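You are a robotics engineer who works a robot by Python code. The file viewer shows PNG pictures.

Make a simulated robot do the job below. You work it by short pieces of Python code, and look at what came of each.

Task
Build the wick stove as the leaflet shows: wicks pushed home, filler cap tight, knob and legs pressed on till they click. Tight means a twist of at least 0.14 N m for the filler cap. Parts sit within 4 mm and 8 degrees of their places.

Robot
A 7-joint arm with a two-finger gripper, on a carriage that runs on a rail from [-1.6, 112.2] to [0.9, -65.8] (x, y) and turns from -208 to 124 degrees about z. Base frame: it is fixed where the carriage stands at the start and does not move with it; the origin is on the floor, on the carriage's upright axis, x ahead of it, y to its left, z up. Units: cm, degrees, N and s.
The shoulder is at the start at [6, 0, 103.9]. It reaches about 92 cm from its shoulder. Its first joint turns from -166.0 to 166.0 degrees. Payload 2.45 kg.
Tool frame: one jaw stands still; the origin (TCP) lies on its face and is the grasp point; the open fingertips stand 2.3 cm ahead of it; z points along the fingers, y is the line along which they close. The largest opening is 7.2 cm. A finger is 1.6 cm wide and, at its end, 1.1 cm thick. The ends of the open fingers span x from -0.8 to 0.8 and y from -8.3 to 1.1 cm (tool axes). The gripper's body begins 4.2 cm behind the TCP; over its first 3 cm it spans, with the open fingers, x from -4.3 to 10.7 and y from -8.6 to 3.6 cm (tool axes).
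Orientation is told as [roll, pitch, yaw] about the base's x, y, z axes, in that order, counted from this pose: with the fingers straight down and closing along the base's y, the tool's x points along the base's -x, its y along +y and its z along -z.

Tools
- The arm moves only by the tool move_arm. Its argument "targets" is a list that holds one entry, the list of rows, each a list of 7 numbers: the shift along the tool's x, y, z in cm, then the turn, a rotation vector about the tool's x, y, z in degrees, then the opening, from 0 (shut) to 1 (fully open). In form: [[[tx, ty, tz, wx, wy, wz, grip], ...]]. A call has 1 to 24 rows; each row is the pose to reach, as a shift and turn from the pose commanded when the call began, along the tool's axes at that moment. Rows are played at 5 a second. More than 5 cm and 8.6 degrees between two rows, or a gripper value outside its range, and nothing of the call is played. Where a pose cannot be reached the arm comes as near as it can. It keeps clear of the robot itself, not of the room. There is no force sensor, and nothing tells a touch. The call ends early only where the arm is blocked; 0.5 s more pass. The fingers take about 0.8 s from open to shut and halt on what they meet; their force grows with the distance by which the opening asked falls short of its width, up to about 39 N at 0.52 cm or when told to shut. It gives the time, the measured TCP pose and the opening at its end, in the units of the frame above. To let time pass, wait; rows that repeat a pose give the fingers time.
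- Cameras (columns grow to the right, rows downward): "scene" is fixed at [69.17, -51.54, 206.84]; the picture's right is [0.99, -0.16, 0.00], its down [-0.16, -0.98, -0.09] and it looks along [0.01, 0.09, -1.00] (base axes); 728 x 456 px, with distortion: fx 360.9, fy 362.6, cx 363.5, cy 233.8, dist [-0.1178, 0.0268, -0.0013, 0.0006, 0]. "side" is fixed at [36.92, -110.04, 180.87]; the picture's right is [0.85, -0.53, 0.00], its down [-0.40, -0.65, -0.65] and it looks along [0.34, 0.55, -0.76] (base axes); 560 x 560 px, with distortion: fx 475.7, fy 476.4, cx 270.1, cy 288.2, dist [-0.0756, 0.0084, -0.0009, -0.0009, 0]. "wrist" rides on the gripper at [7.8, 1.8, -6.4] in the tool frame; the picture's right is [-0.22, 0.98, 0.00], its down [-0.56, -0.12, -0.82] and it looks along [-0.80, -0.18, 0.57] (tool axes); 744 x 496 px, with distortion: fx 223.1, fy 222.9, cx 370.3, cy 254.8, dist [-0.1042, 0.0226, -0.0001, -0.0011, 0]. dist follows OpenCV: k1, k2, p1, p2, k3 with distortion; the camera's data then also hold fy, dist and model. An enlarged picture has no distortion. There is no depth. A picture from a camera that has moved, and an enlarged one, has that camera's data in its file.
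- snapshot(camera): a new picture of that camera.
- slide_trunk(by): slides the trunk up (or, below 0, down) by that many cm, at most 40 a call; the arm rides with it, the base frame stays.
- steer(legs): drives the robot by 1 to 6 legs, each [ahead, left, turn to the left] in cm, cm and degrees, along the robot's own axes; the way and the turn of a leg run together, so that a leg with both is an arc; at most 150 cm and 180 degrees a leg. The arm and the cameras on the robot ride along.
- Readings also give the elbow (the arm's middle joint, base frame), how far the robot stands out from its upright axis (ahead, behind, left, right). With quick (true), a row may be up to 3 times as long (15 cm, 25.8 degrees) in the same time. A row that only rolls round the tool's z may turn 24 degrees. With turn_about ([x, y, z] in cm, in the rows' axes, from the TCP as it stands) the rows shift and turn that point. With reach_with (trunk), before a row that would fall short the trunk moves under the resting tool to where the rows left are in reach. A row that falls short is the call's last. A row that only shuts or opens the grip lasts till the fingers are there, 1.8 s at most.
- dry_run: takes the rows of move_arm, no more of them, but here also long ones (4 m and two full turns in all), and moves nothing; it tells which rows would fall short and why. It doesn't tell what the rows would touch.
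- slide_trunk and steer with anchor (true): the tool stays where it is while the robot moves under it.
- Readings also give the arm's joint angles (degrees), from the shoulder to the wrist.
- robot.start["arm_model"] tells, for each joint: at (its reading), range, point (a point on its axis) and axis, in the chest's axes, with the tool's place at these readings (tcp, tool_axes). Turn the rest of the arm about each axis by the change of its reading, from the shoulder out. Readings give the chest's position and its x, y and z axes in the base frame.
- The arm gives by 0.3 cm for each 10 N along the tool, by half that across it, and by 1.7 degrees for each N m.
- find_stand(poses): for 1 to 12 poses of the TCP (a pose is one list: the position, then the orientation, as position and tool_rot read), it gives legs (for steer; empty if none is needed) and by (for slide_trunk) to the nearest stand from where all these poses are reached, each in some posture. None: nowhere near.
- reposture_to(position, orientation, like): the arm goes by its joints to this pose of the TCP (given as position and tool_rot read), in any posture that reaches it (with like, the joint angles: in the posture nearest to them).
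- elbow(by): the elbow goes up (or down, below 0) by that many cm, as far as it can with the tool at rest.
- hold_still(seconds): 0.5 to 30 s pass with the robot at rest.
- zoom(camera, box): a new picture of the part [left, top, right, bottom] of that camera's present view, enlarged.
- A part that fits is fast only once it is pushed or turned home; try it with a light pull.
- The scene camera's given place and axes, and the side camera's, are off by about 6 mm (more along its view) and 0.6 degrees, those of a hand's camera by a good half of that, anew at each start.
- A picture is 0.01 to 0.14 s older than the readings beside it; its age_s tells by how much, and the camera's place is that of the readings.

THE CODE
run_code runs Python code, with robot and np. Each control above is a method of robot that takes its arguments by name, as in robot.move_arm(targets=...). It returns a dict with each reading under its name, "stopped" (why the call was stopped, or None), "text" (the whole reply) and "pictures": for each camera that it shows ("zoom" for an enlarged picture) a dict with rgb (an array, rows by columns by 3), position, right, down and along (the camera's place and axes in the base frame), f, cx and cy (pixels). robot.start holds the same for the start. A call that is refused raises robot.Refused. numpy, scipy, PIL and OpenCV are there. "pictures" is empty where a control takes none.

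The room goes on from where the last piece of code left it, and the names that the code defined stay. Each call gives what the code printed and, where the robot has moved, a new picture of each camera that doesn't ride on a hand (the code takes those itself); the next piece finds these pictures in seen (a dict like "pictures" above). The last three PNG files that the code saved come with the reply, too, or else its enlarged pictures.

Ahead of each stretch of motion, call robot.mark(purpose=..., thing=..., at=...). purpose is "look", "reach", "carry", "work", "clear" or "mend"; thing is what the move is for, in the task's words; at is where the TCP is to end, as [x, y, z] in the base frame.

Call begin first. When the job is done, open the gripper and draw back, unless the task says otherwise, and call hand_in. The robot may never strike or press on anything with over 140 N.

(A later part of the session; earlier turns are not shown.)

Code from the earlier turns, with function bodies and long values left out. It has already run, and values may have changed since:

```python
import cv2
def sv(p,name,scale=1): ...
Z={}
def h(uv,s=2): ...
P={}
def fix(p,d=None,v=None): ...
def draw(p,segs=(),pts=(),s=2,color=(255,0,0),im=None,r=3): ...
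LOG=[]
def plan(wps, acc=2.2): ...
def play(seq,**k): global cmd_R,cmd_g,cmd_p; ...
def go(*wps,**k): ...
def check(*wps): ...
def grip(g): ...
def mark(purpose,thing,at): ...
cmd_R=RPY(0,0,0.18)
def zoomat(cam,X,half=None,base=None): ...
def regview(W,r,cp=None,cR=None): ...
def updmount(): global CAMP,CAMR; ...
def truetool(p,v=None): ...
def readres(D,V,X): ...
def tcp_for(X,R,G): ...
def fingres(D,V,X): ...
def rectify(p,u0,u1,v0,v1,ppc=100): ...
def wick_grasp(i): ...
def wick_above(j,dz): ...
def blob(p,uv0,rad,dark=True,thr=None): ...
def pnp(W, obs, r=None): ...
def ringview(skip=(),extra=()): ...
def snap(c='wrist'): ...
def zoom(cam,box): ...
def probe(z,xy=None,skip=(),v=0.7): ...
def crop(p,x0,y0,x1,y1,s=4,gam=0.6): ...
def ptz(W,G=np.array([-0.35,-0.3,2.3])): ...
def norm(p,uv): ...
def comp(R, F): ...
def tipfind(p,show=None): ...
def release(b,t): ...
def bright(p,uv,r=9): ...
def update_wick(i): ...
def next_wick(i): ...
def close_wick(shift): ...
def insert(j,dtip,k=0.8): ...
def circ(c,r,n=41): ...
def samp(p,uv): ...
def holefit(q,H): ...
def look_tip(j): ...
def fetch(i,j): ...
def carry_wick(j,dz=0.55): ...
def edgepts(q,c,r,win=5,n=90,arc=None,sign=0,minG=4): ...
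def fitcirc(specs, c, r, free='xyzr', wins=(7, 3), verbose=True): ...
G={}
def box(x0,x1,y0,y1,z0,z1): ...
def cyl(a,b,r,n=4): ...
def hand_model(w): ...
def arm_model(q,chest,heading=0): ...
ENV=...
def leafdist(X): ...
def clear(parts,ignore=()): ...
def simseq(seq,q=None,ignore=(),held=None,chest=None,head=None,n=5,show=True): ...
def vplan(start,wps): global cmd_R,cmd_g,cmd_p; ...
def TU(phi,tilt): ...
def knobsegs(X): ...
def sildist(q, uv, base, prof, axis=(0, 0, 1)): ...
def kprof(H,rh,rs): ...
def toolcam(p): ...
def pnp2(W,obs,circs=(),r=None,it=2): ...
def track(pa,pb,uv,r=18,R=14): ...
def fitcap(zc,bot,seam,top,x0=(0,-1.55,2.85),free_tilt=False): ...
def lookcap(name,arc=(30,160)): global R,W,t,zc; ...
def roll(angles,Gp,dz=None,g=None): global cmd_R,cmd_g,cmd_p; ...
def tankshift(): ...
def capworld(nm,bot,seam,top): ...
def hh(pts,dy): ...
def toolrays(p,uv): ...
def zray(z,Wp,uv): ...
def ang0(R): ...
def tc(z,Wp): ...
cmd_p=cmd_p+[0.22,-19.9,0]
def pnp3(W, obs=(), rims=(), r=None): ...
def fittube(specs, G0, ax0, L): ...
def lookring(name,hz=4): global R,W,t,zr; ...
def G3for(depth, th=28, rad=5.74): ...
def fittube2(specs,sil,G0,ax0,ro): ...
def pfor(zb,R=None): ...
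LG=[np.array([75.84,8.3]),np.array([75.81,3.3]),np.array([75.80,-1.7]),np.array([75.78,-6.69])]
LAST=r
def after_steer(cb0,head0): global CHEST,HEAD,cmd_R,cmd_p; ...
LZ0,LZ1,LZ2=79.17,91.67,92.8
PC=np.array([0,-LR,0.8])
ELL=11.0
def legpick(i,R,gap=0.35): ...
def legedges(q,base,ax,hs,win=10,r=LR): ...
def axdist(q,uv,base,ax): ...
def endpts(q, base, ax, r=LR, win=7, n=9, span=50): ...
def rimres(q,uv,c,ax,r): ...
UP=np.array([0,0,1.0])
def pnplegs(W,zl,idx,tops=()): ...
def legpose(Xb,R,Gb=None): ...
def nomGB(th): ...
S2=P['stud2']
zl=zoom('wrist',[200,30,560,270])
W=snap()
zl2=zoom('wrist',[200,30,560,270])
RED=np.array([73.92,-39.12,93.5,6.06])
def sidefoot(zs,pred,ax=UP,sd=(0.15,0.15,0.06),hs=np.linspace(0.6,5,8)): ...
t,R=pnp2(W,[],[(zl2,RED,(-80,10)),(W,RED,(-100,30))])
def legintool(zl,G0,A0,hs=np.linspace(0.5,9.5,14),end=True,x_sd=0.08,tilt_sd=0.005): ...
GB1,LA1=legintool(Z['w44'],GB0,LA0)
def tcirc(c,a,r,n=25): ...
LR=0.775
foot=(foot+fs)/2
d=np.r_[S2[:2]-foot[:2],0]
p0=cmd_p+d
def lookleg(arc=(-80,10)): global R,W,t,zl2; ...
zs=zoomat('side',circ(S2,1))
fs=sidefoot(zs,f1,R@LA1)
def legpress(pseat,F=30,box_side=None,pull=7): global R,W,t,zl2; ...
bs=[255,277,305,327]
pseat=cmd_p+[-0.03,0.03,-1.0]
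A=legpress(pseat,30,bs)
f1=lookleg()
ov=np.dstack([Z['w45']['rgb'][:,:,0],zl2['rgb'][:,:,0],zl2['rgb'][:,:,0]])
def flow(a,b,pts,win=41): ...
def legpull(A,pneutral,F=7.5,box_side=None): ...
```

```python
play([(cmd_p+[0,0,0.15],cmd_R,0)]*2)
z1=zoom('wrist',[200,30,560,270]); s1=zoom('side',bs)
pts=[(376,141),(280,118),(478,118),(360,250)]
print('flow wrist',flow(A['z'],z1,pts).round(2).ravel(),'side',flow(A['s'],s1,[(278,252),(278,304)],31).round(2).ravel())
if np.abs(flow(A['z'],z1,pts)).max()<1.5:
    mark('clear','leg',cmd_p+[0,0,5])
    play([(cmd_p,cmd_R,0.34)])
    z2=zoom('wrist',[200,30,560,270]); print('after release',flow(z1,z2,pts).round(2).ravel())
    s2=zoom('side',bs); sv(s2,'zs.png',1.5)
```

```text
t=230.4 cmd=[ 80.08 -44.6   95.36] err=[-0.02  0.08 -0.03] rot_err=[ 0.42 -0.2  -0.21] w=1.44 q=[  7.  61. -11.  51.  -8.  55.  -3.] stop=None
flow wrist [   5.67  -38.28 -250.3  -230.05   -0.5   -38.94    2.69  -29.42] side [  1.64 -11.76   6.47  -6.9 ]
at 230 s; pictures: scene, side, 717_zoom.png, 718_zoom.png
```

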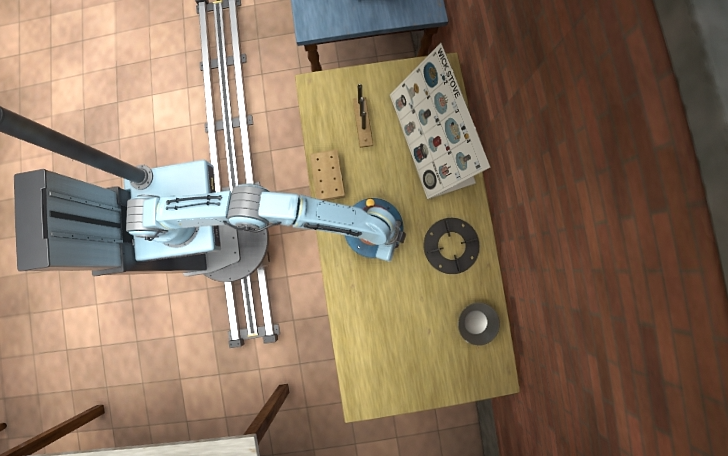

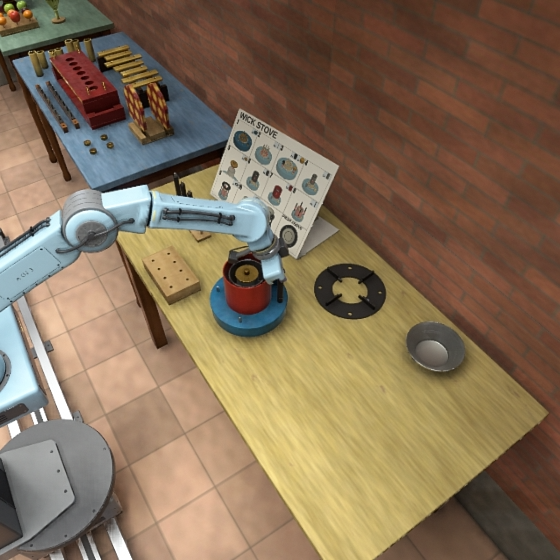

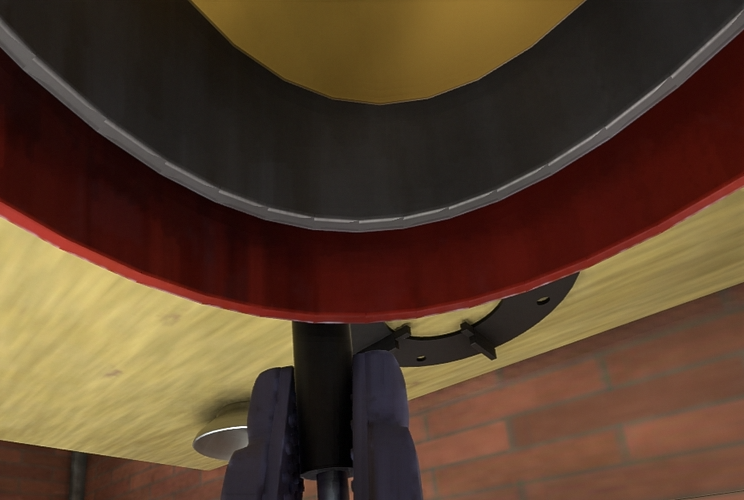

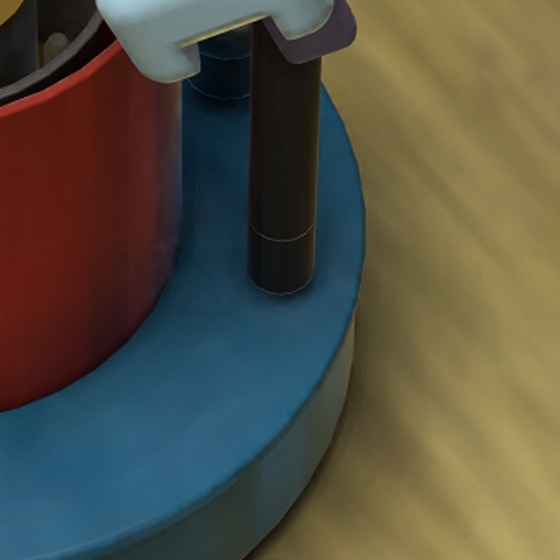

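```python
mark('mend','leg',[80.11,-44.5,94.85])
pn=np.array([80.10,-44.60,94.87])   # command at which the arm is unloaded with the leg home
go(dict(p=pn+[0,0,1.95],v=0.8))
p_=cmd_p.copy(); pp=pn+comp(cmd_R,[0,0,-30])
play([(p_+(pn-p_)*k/4,cmd_R,0) for k in range(1,5)]+[(pn+(pp-pn)*k/3,cmd_R,0) for k in (1,2,3)]+[(pp,cmd_R,0)])
A=dict(W=snap(),z=zoom('wrist',[200,30,560,270]),s=zoom('side',bs),p=np.array(LAST['position']))
sv(draw(fix(A['s']),[circ([S2[0],S2[1],83],LR)],s=2,color=(0,255,255)),'zs.png')
if LOG[-1][3][2]<1.05:
    B=legpull(A,pn,8,bs)
    print('flow wrist',flow(A['z'],B['z'],[(376,141),(478,118),(360,250)]).round(2).ravel(),'side',flow(A['s'],B['s'],[(278,252)],31).round(2).ravel())
```

```text
t=231.3 cmd=[ 80.1  -44.6   96.82] err=[-0.18 -0.07 -0.15] rot_err=[ 0.25 -0.12  0.11] w=1.44 q=[  7.  60. -11.  51.  -9.  56.  -4.] stop=None
t=232.9 cmd=[ 80.24 -44.67  94.03] err=[-0.11  0.23  0.81] rot_err=[ 0.04 -0.13 -0.16] w=1.44 q=[  7.  61. -11.  51.  -8.  54.  -3.] stop=None
t=233.8 cmd=[ 80.06 -44.58  95.09] err=[ 0.06  0.14 -0.25] rot_err=[ 0.08 -0.04  0.04] w=1.44 q=[  7.  61. -11.  52.  -8.  54.  -3.] stop=None
tcp moved [-0.01  0.    0.  ]
flow wrist [5.69 0.36 1.88 0.14 0.04 0.49] side [-0.16  0.01]
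at 234 s; pictures: scene, side, zs.png, ov.png
```

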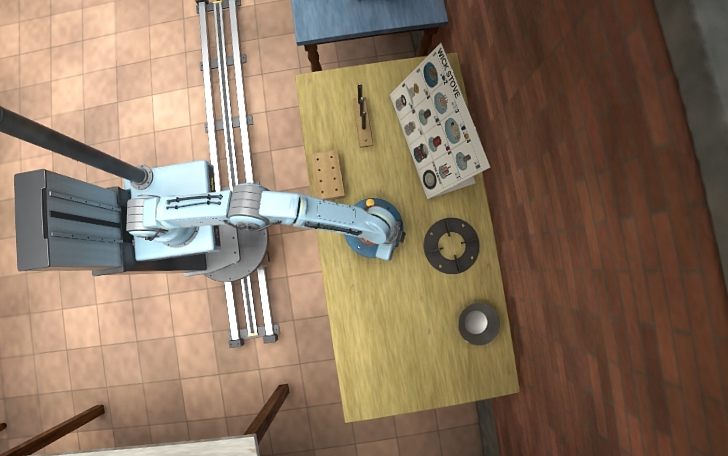

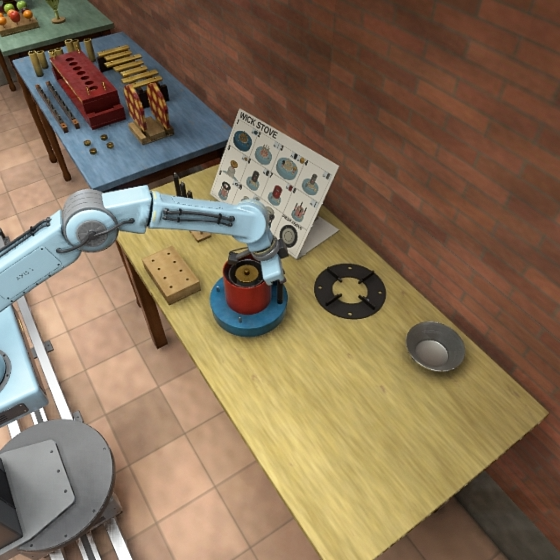

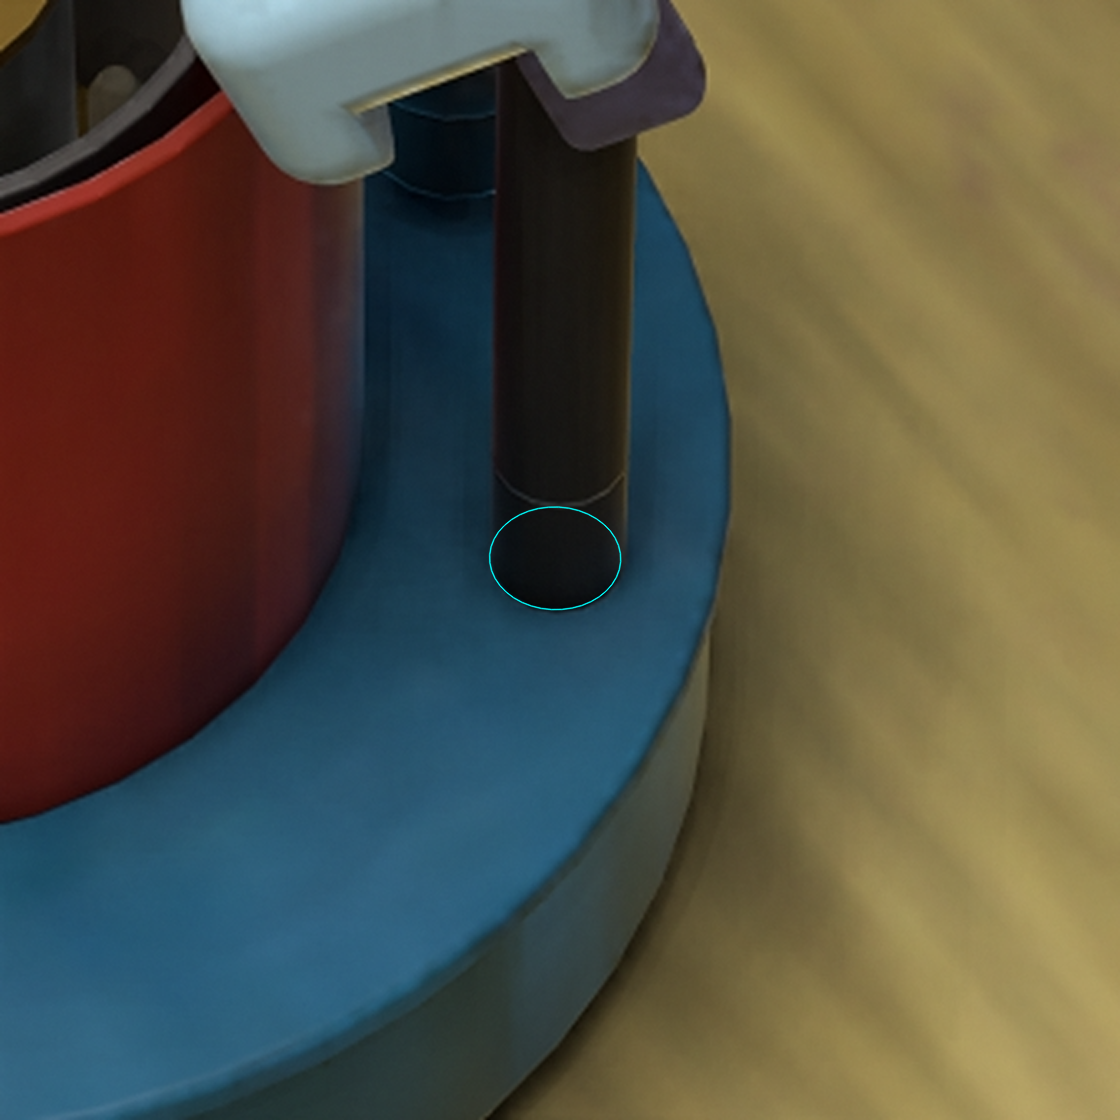

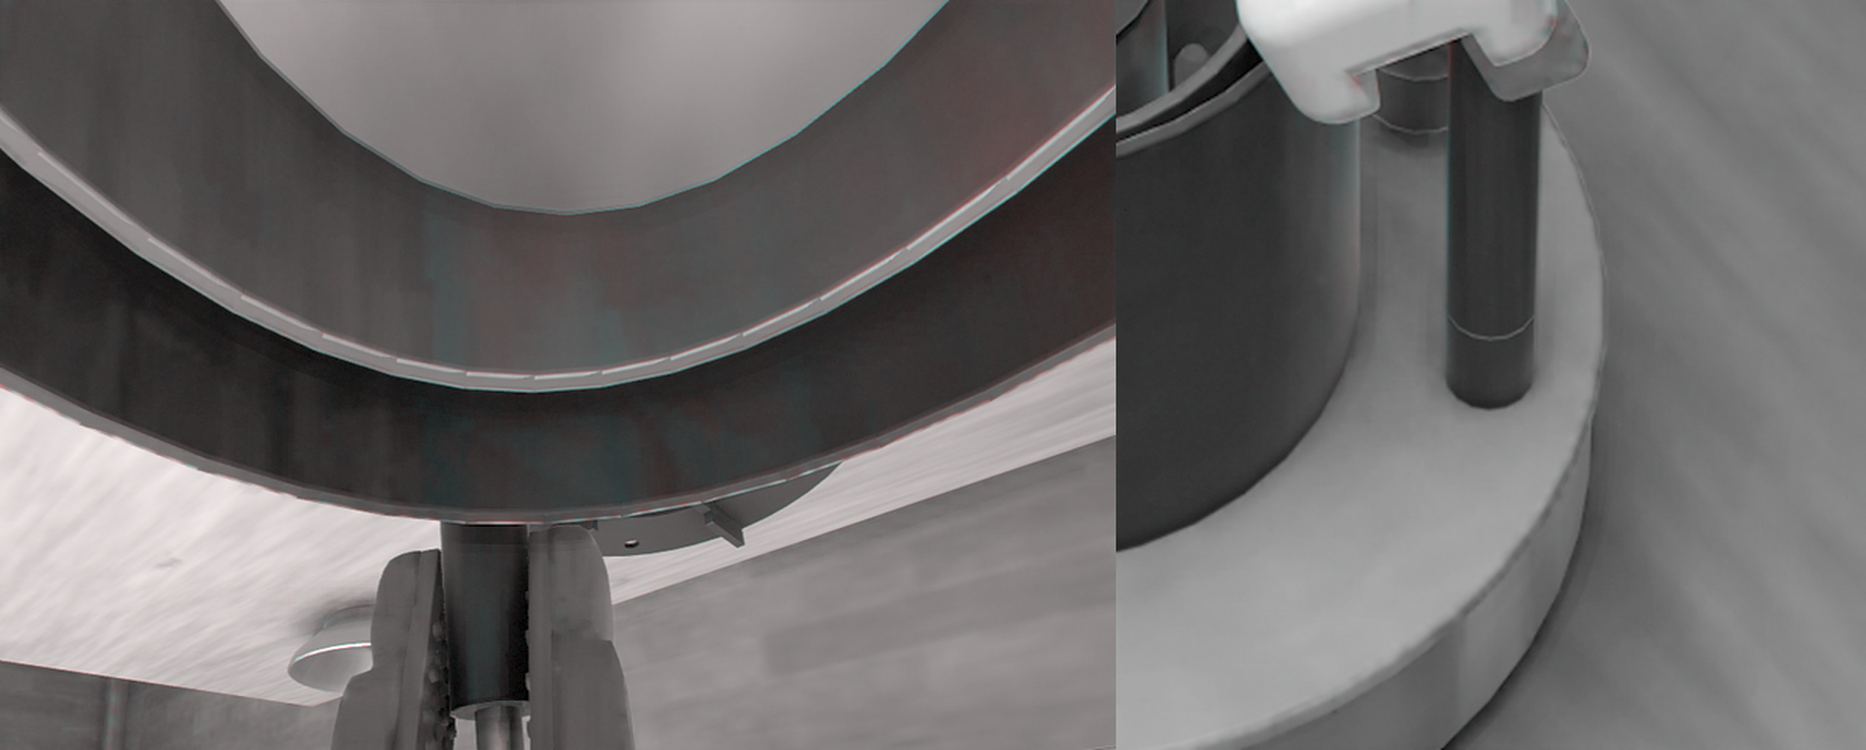

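```python
def legrelease(B,box_side=None,spts=None):
    mark('clear','leg',cmd_p+[0,0,5.5])
    play([(cmd_p,cmd_R,0.34)])
    z2=zoom('wrist',[200,30,560,270]); print('hand rose by',np.round(np.array(LAST['position'])-B['p'],2))
    ims=[np.dstack([B['z']['rgb'][:,:,1],z2['rgb'][:,:,1],z2['rgb'][:,:,1]])]
    if box_side:
        s2=zoom('side',box_side); ims.append(cv2.resize(np.dstack([B['s']['rgb'][:,:,2],s2['rgb'][:,:,2],s2['rgb'][:,:,2]]),(ims[0].shape[0],)*2))
    sv((255*(np.hstack(ims)/255.)**0.6).astype(np.uint8),'ov2.png',1.5)
legrelease(B,bs)
ENV['legS2']=(S2[0],S2[1],0.78,83,96.7); ENV.pop('leg3'); ENV.pop('stud2')
RL=TU(2,22); pg=legpick(2,RL)-[-0.12,0.3,0.3]
up=cmd_p+cmd_R[:,1]*0.35
wps=[dict(p=up+[0,0,0.8],v=1.2,b=0.3),dict(p=up+[-0.6,0.3,6.3],v=3.2,b=1.8),dict(p=pg+[-0.6,-3,7.2],R=RL,g=0.37,b=3),dict(p=pg+[-0.3,0,3.0],v=2.6,b=1.0),dict(p=pg,v=1.8)]
simseq(plan(wps),n=8)
```

```text
t=234.4 cmd=[ 80.06 -44.58  95.09] err=[-0.06  0.22 -0.12] rot_err=[ 0.42 -0.2   0.19] w=2.49 q=[  7.  61. -11.  52.  -8.  54.  -3.] stop=None
hand rose by [-0.12  0.08  0.13]
 rows 16 ikerr 0.00 q_end [-28.  63.  -9.  56. -13.  48.  10.] q4min 50 q7 -5..10 | fixed/leg2 -0.2@13, fixed/legS2 0.1@0, moving/legS2 0.8@1, moving/leg2 1.1@15, fixed/tube3 1.9@0, fixed/leg1 1.9@14, body/leg1 2.4@15, body/leg2 2.5@15
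at 234 s; pictures: scene, side, ov2.png
```

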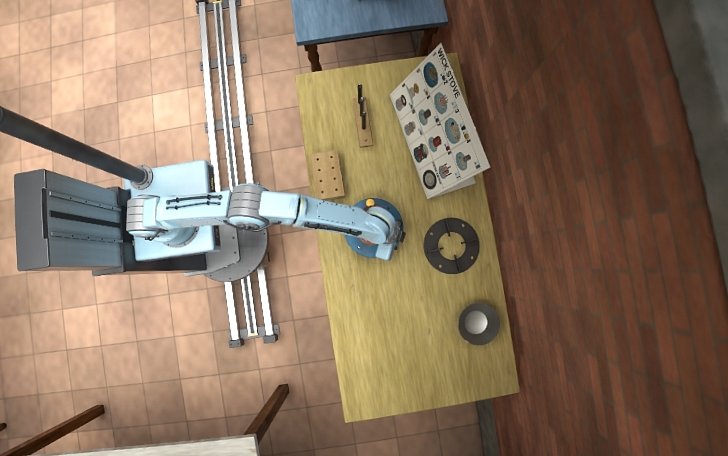

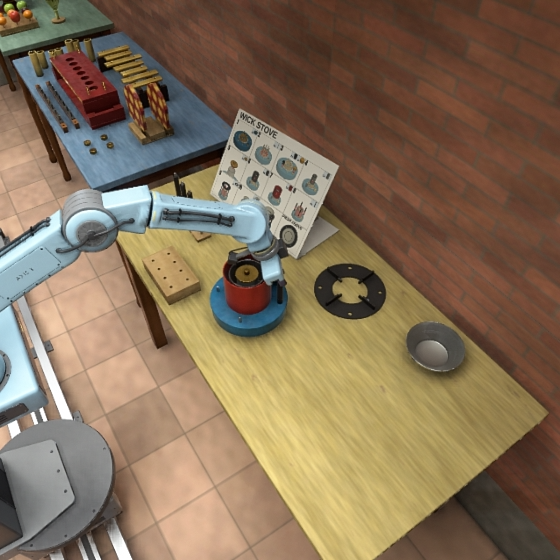

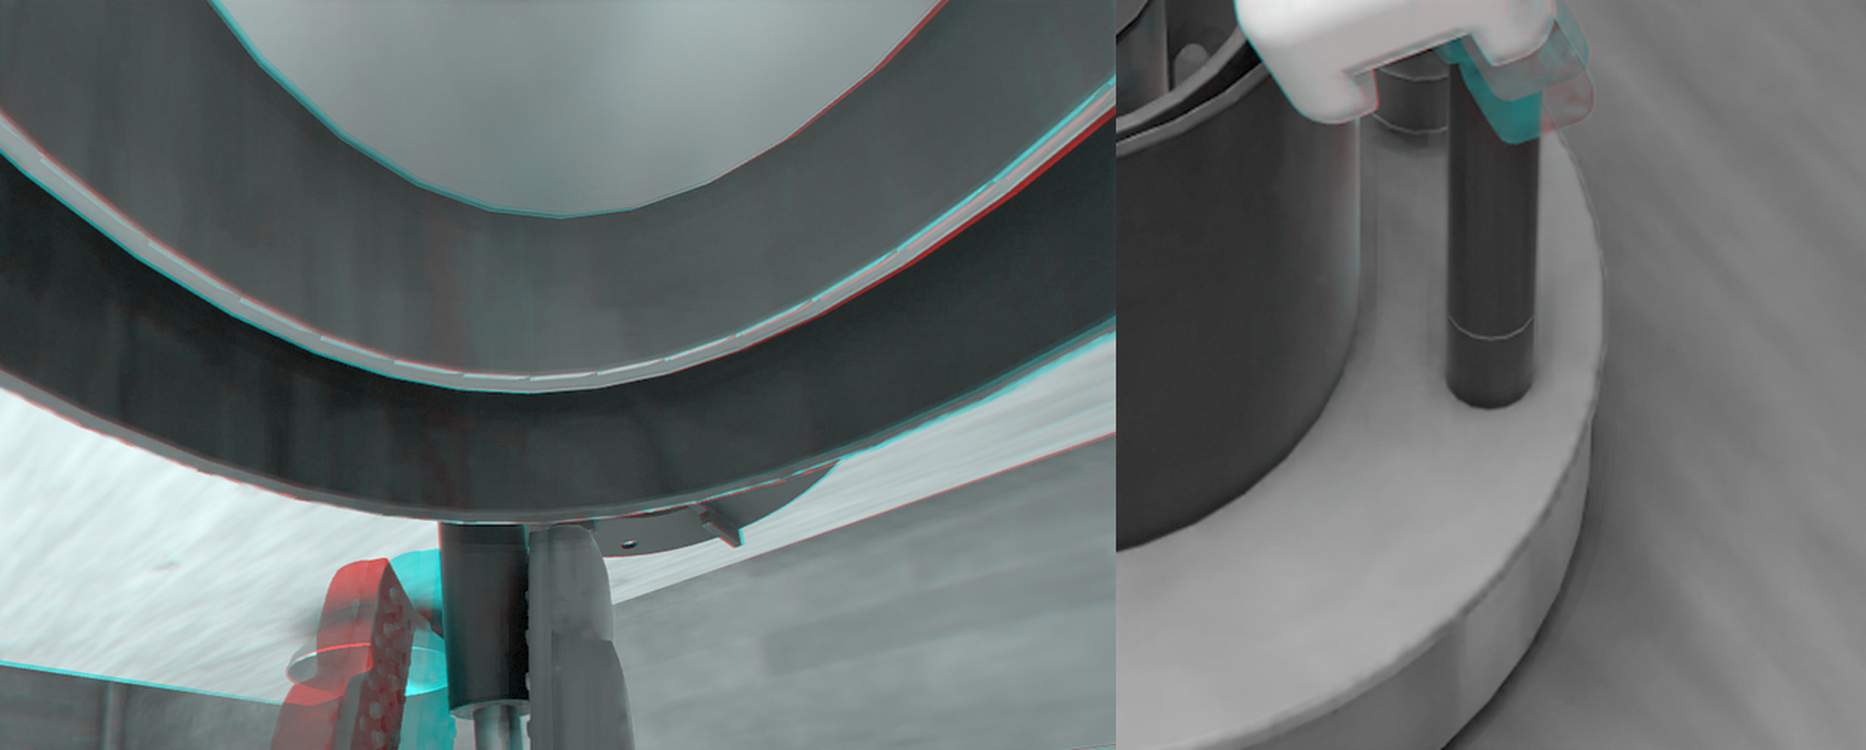

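```python
mark('work','leg',cmd_p)
play([(cmd_p,cmd_R,0.0)])
z0=zoom('wrist',[200,30,560,270]); s0=zoom('side',bs)
play([(cmd_p+comp(cmd_R,[0,0,6]),cmd_R,0.0)]*2)
B=dict(z=zoom('wrist',[200,30,560,270]),s=zoom('side',bs),p=np.array(LAST['position']))
def vshift(a,b,cols=(250,420),rows=(60,370),ch=1):
    # vertical shift of a picture band, by matching
    A_=a['rgb'][rows[0]+45:rows[1]-45,cols[0]+20:cols[1]-20,ch].astype(np.float32); B_=b['rgb'][rows[0]:rows[1],cols[0]:cols[1],ch].astype(np.float32)
    m=cv2.matchTemplate(cv2.Sobel(cv2.GaussianBlur(B_,(0,0),1),-1,0,1),cv2.Sobel(cv2.GaussianBlur(A_,(0,0),1),-1,0,1),cv2.TM_CCOEFF_NORMED); m=cv2.resize(m,None,fx=8,fy=8,interpolation=cv2.INTER_CUBIC)
    y,x=np.unravel_index(m.argmax(),m.shape); return np.array([(x+.5)/8-.5-20,(y+.5)/8-.5-45]).round(1)
print('under the pull: wrist',vshift(z0,B['z'],(250,480),(60,330)),'side',flow(s0,B['s'],[(278,252)],31).round(2).ravel())
if abs(vshift(z0,B['z'],(250,480),(60,330))[1])<3:
    legrelease(B,bs); print('on release',vshift(B['z'],zoom('wrist',[200,30,560,270]),(250,480),(60,330)))
```

```text
t=235.2 cmd=[ 80.06 -44.58  95.09] err=[-0.06  0.17 -0.12] rot_err=[ 0.34 -0.16  0.15] w=1.47 q=[  7.  61. -11.  52.  -8.  54.  -3.] stop=None
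t=235.7 cmd=[ 80.03 -44.57  95.26] err=[-0.05  0.17 -0.29] rot_err=[ 0.42 -0.2   0.19] w=1.47 q=[  7.  61. -11.  52.  -8.  54.  -3.] stop=None
under the pull: wrist [0.6 0.6] side [-0.17 -0.01]
t=236.3 cmd=[ 80.03 -44.57  95.26] err=[ 0.1   0.27 -0.21] rot_err=[ 0.42 -0.2  -0.21] w=2.48 q=[  7.  61. -11.  52.  -8.  54.  -3.] stop=None
hand rose by [0.15 0.1  0.08]
on release [-6.4 -3.2]
at 236 s; pictures: scene, side, ov2.png
```

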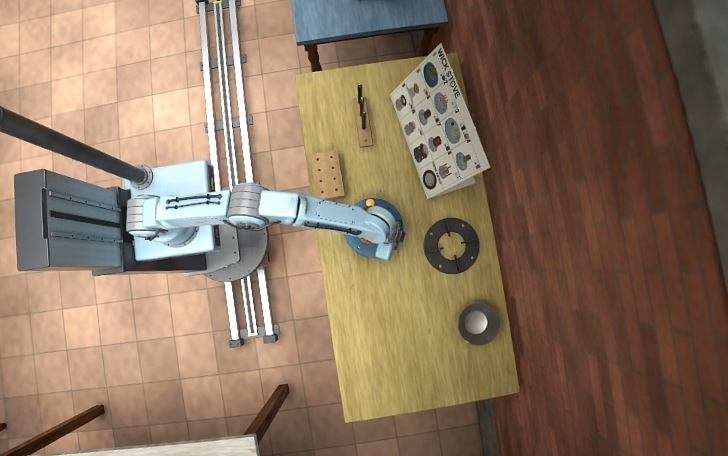

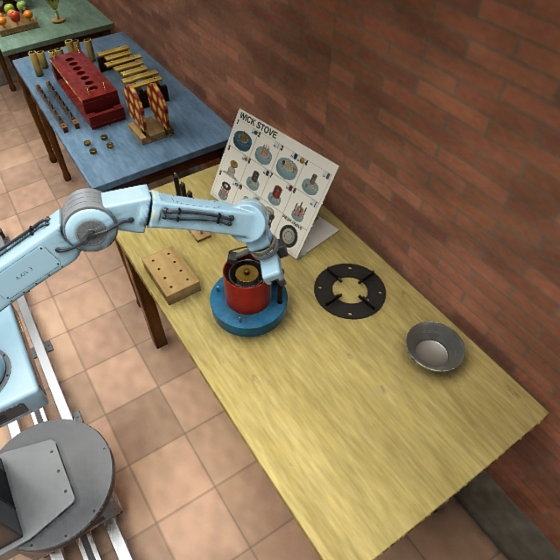

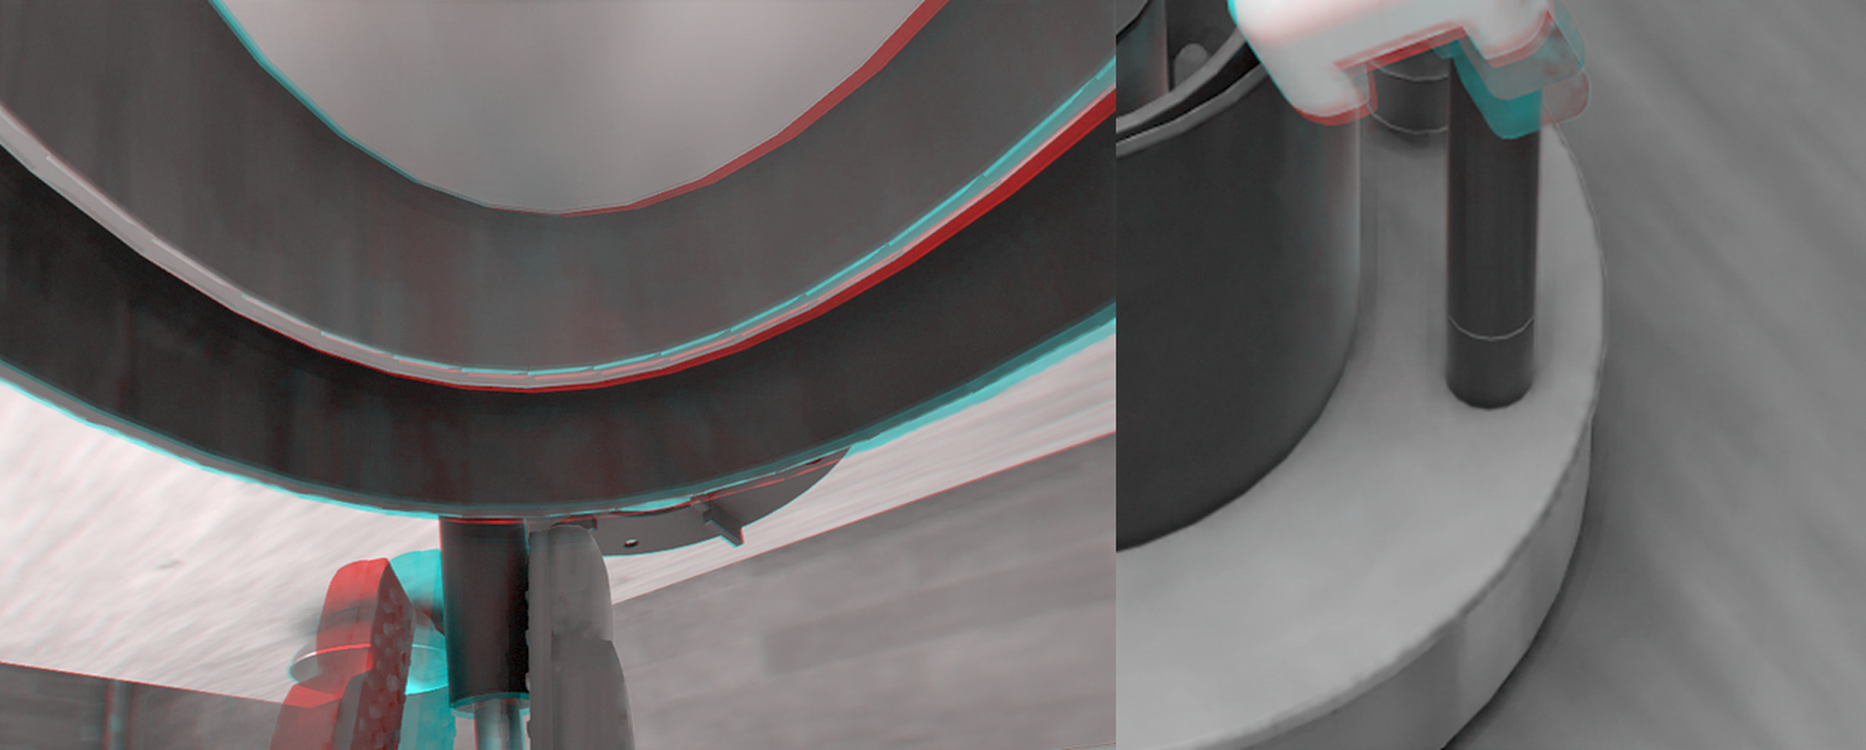

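```python
RL=TU(4,22); pg=legpick(2,RL,0.5)-[-0.1,0.08,0.15]
up=cmd_p+cmd_R[:,1]*0.25
wps=[dict(p=up+[0,0,0.8],v=1.2,b=0.3),dict(p=up+[-0.6,0.3,6.2],v=3.2,b=1.8),dict(p=pg+[-0.6,-1.5,7.0],R=RL,g=0.40,b=2.5),dict(p=pg+[-0.3,0,3.2],v=2.6,b=0.8),dict(p=pg,v=1.8)]
simseq(plan(wps),n=6)
mark('reach','leg',pg)
go(*wps)
def looklegs(i,name,idx):
    global W,zl,t,R
    W=snap(); zl=zoom('wrist',[200,30,560,270]); Z[name]=zl; Z[name+'W']=W
    t,R=pnplegs(W,zl,idx); cur=R.T@(np.array([*LG[i],LZ0+ELL])-t); print('leg grip point in tool',cur)
    sv(draw(fix(zl),[circ([*LG[k],z],0.77) for z in (LZ0,LZ0+2,LZ1) for k in idx],[[*LG[k],LZ2] for k in idx],s=2,color=(0,255,255)),'zl.png'); return cur
cur=looklegs(2,'w46',(2,1))
```

```text
rows 16 ikerr 0.00 q_end [-27.  62.  -8.  56. -13.  48.   9.] q4min 50 q7 -5..9 | fixed/legS2 0.0@0, fixed/leg2 0.3@13, moving/legS2 0.9@0, moving/leg2 0.9@14, fixed/leg1 1.5@14, fixed/tube3 2.0@0
t=240.0 cmd=[75.51 -0.54 90.76] err=[0.02 0.16 0.2 ] rot_err=[ 0.56 -0.06 -0.17] w=2.87 q=[-27.  62.  -8.  56. -13.  48.   9.] stop=None
pnp rms=0.22 true-cmd [-0.21  0.15  0.17] rot [ 0.58 -0.04 -0.14]
leg grip point in tool [-0.09 -1.34  0.85]
at 240 s; pictures: scene, side, zl.png
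```

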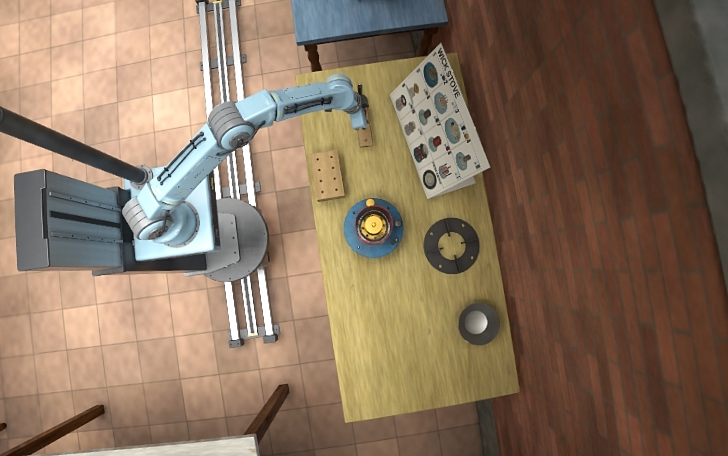

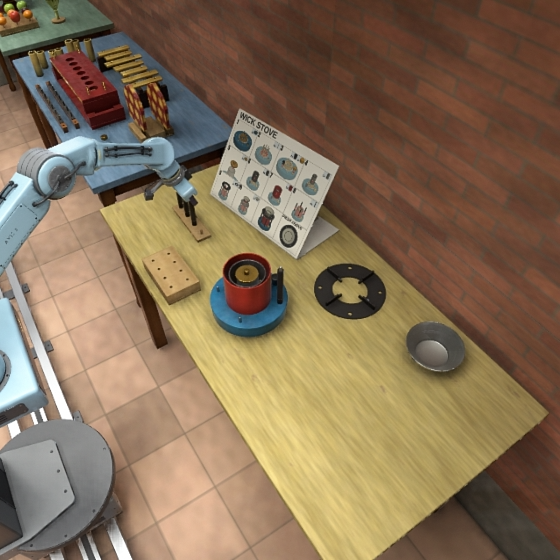

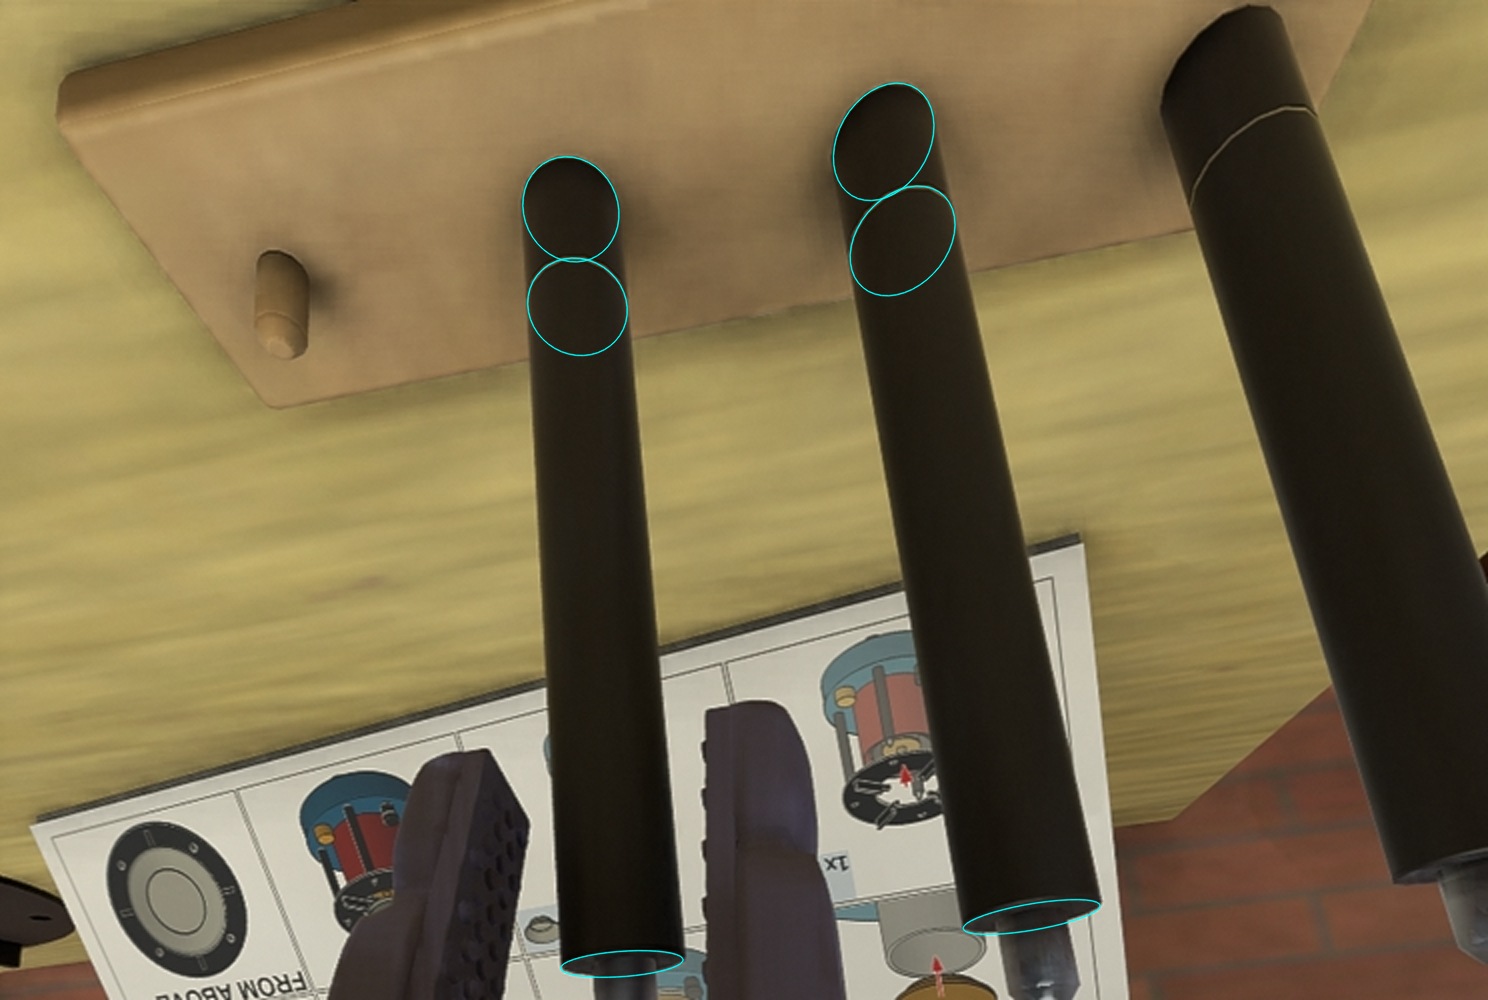

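```python
def leggrip(i,cur,idx,name):
    global W,zl,t,R,GB1,LA1
    pg=cmd_p+cmd_R@(cur-PC-[0,-0.02,0])
    play([(pg,cmd_R,0.32),(pg,cmd_R,0.0),(pg,cmd_R,0.0)])
    W=snap(); zl=zoom('wrist',[200,30,560,270]); Z[name]=zl; Z[name+'W']=W
    t,R=pnplegs(W,zl,idx); GB1,LA1=legintool(zl,R.T@(np.array([*LG[i],LZ0])-t),R.T@UP)
leggrip(2,cur,(2,1),'w47')
S1=P['stud1']; RP=TU(5,22); offs=np.array([-0.08,0.2,0.0]); pg=cmd_p.copy()
held=np.vstack(cyl(GB1,GB1+LA1*13.6,0.77,8))
wps=[dict(p=pg+[0,0,2.6],v=1.6,b=0.3),dict(p=pg+[0.8,-2.5,7.0],v=3.5,b=3),dict(p=legpose(S1+[0,0.6,3.2],RP,GB1)-offs,R=RP,v=4.2,b=1.6),dict(p=legpose(S1+[0,0,0.6],RP,GB1)-offs,v=1.1)]
simseq(plan(wps),ignore=('leg2','stand'),held=held,n=6)
mark('carry','leg',legpose([S1[0],S1[1],83.0],RP,GB1))
go(*wps)
W=snap(); sv(W,'w.png',1.5); zl2=zoom('wrist',[200,30,560,270]); Z['w48']=zl2; Z['w48W']=W
zf=zoom('wrist',[285,20,409,103]); Z['w48f']=zf; t,R=truetool(W); print('foot',t+R@GB1)
sv(draw(fix(zf),[circ([S1[0],S1[1],83],0.4),circ(t+R@GB1,LR)],[S1],s=2,color=(0,255,255)),'zf.png')
```

```text
t=240.8 cmd=[75.66 -1.1  90.75] err=[-0.18  0.2   0.23] rot_err=[ 0.56 -0.06 -0.17] w=1.48 q=[-27.  62.  -8.  56. -13.  48.   8.] stop=None
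pnp rms=0.32 true-cmd [-0.24  0.11  0.28] rot [ 0.53 -0.07 -0.13]
leg in tool: foot [ 4.13 -0.83 11.11] axis [-0.38  0.   -0.93] r 0.789 n 28 9 rms 0.34
 rows 14 ikerr 0.00 q_end [  4.  55.   1.  59. -10.  51. -24.] q4min 55 q7 -24..8 | held/stud1 0.6@13, held/tube3 1.6@13, fixed/leg1 2.1@0, moving/tube3 2.3@13, held/tank 2.4@13, held/table 2.4@0
t=244.0 cmd=[ 79.65 -32.54  97.16] err=[ 0.05 -0.03 -0.08] rot_err=[ 0.56 -0.05 -0.17] w=1.48 q=[  5.  55.   2.  59. -10.  51. -25.] stop=None
foot [ 80.06 -33.43  85.21]
at 244 s; pictures: scene, side, w.png, zf.png
```

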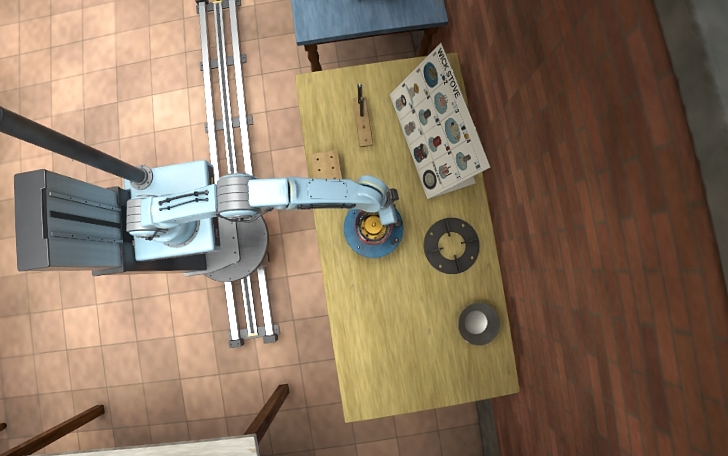

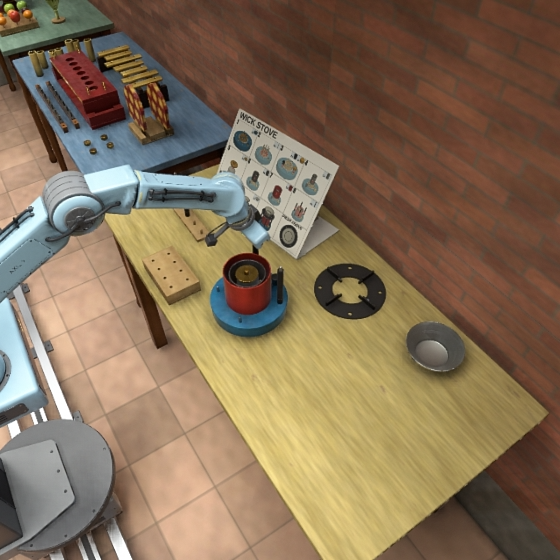

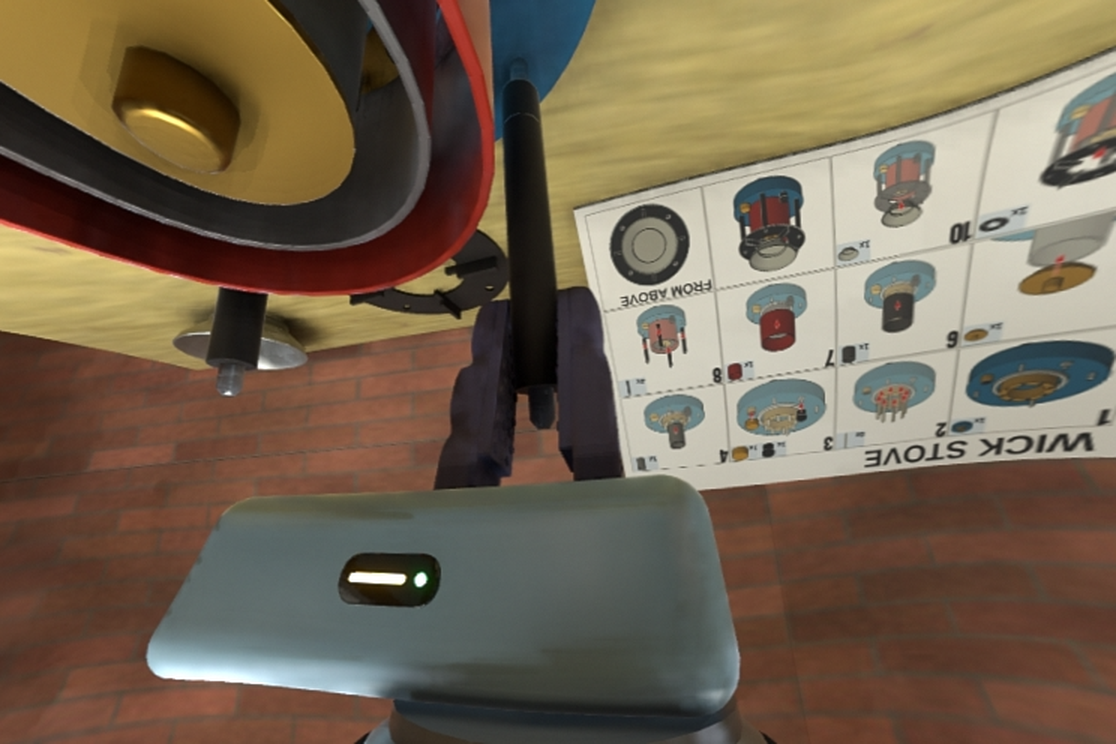

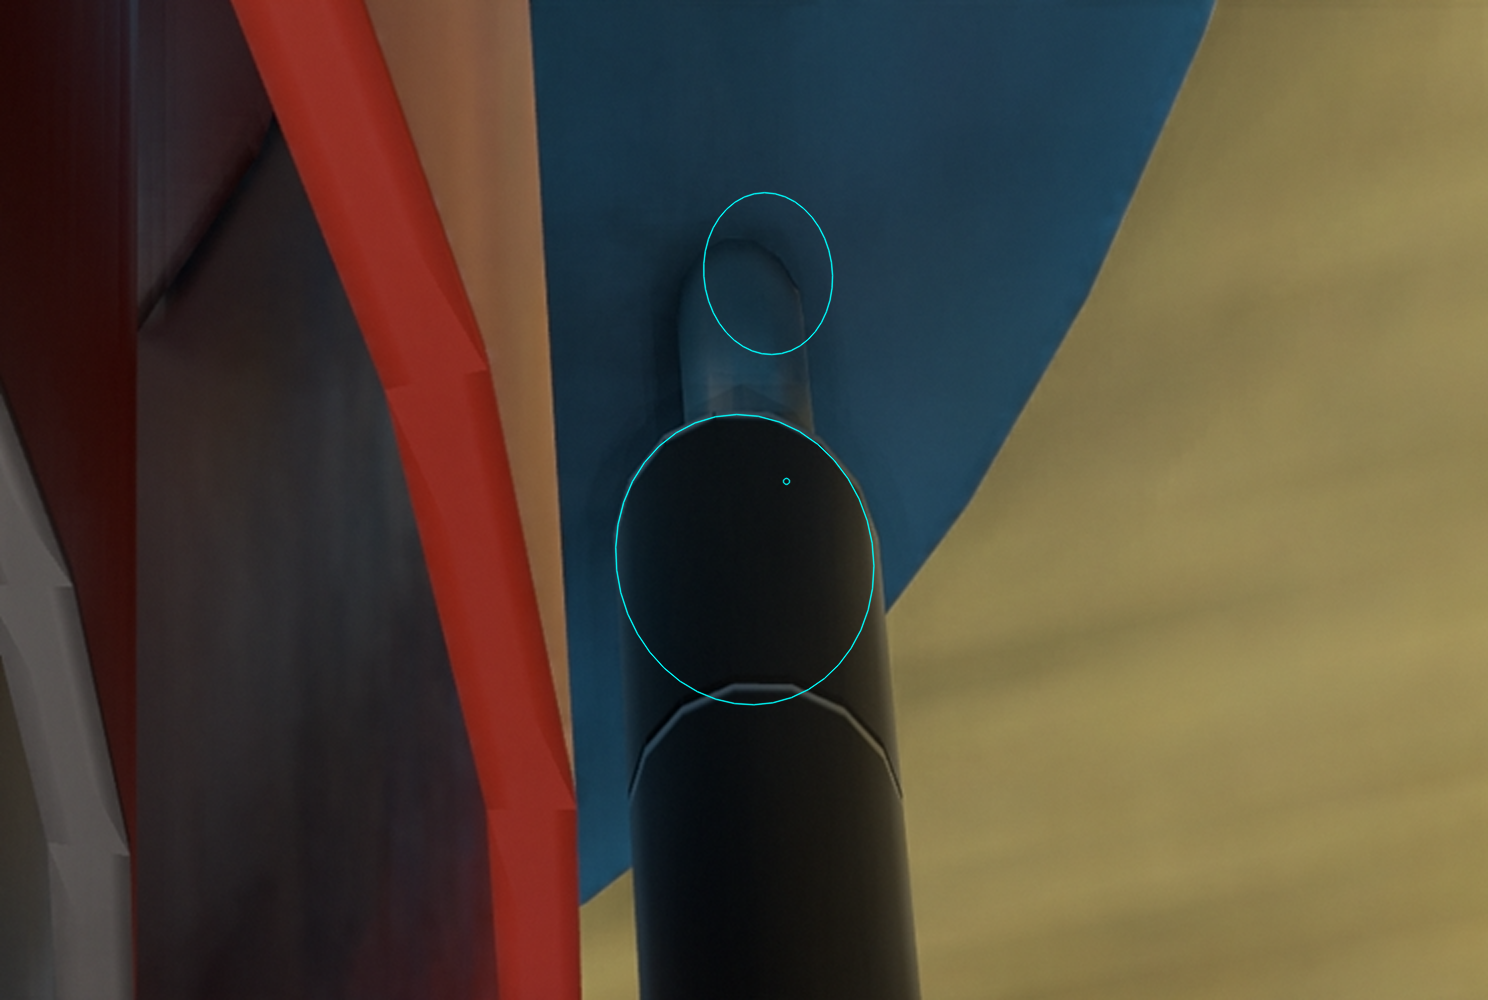

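```python
stb=h([(715,241),(748,239),(780,259),(799,292),(689,270),(680,310)])
tk=h([(1215,5),(1088,298),(972,498),(888,610),(610,885)])
rd=h([(488,368),(576,808)]); rdi=h([(385,390),(486,810)])
t,R=pnp3(W,rims=[(zf,np.r_[S1[:2],83.0,0.39],stb),(zf,G['tank'],tk),(zf,RED+[0,0,0,0.02],rd),(zf,RED-[0,0,0,0.25],rdi),(W,RED,h([(484,210),(455,258),(400,284),(330,295),(220,286),(100,258)],1.5))])
foot=t+R@GB1; print('foot',foot,'stud',S1,'axis',np.round(R@LA1,4))
sv(draw(fix(zf),[circ([S1[0],S1[1],83],0.39),circ(foot,LR),circ(G['tank'][:3],G['tank'][3],200)[:40],circ(RED[:3],6.06,100)[5:35]],[S1],s=2,color=(0,255,255)),'zf.png')
sv(draw(fix(W),[circ(RED[:3],6.06,100)[np.r_[75:100,0:30]],circ([S2[0],S2[1],95.5],0.78)],[[S2[0],S2[1],96.63]],s=2,color=(0,255,255)),'w.png')
```

```text
pnp rms=2.81 true-cmd [-0.13 -0.02 -0.05] rot [0.57 0.19 0.04]
foot [ 79.88 -33.23  85.26] stud [ 79.97 -33.13  84.72] axis [ 0.   -0.01  1.  ]
at 244 s; pictures: zf.png, w.png
```

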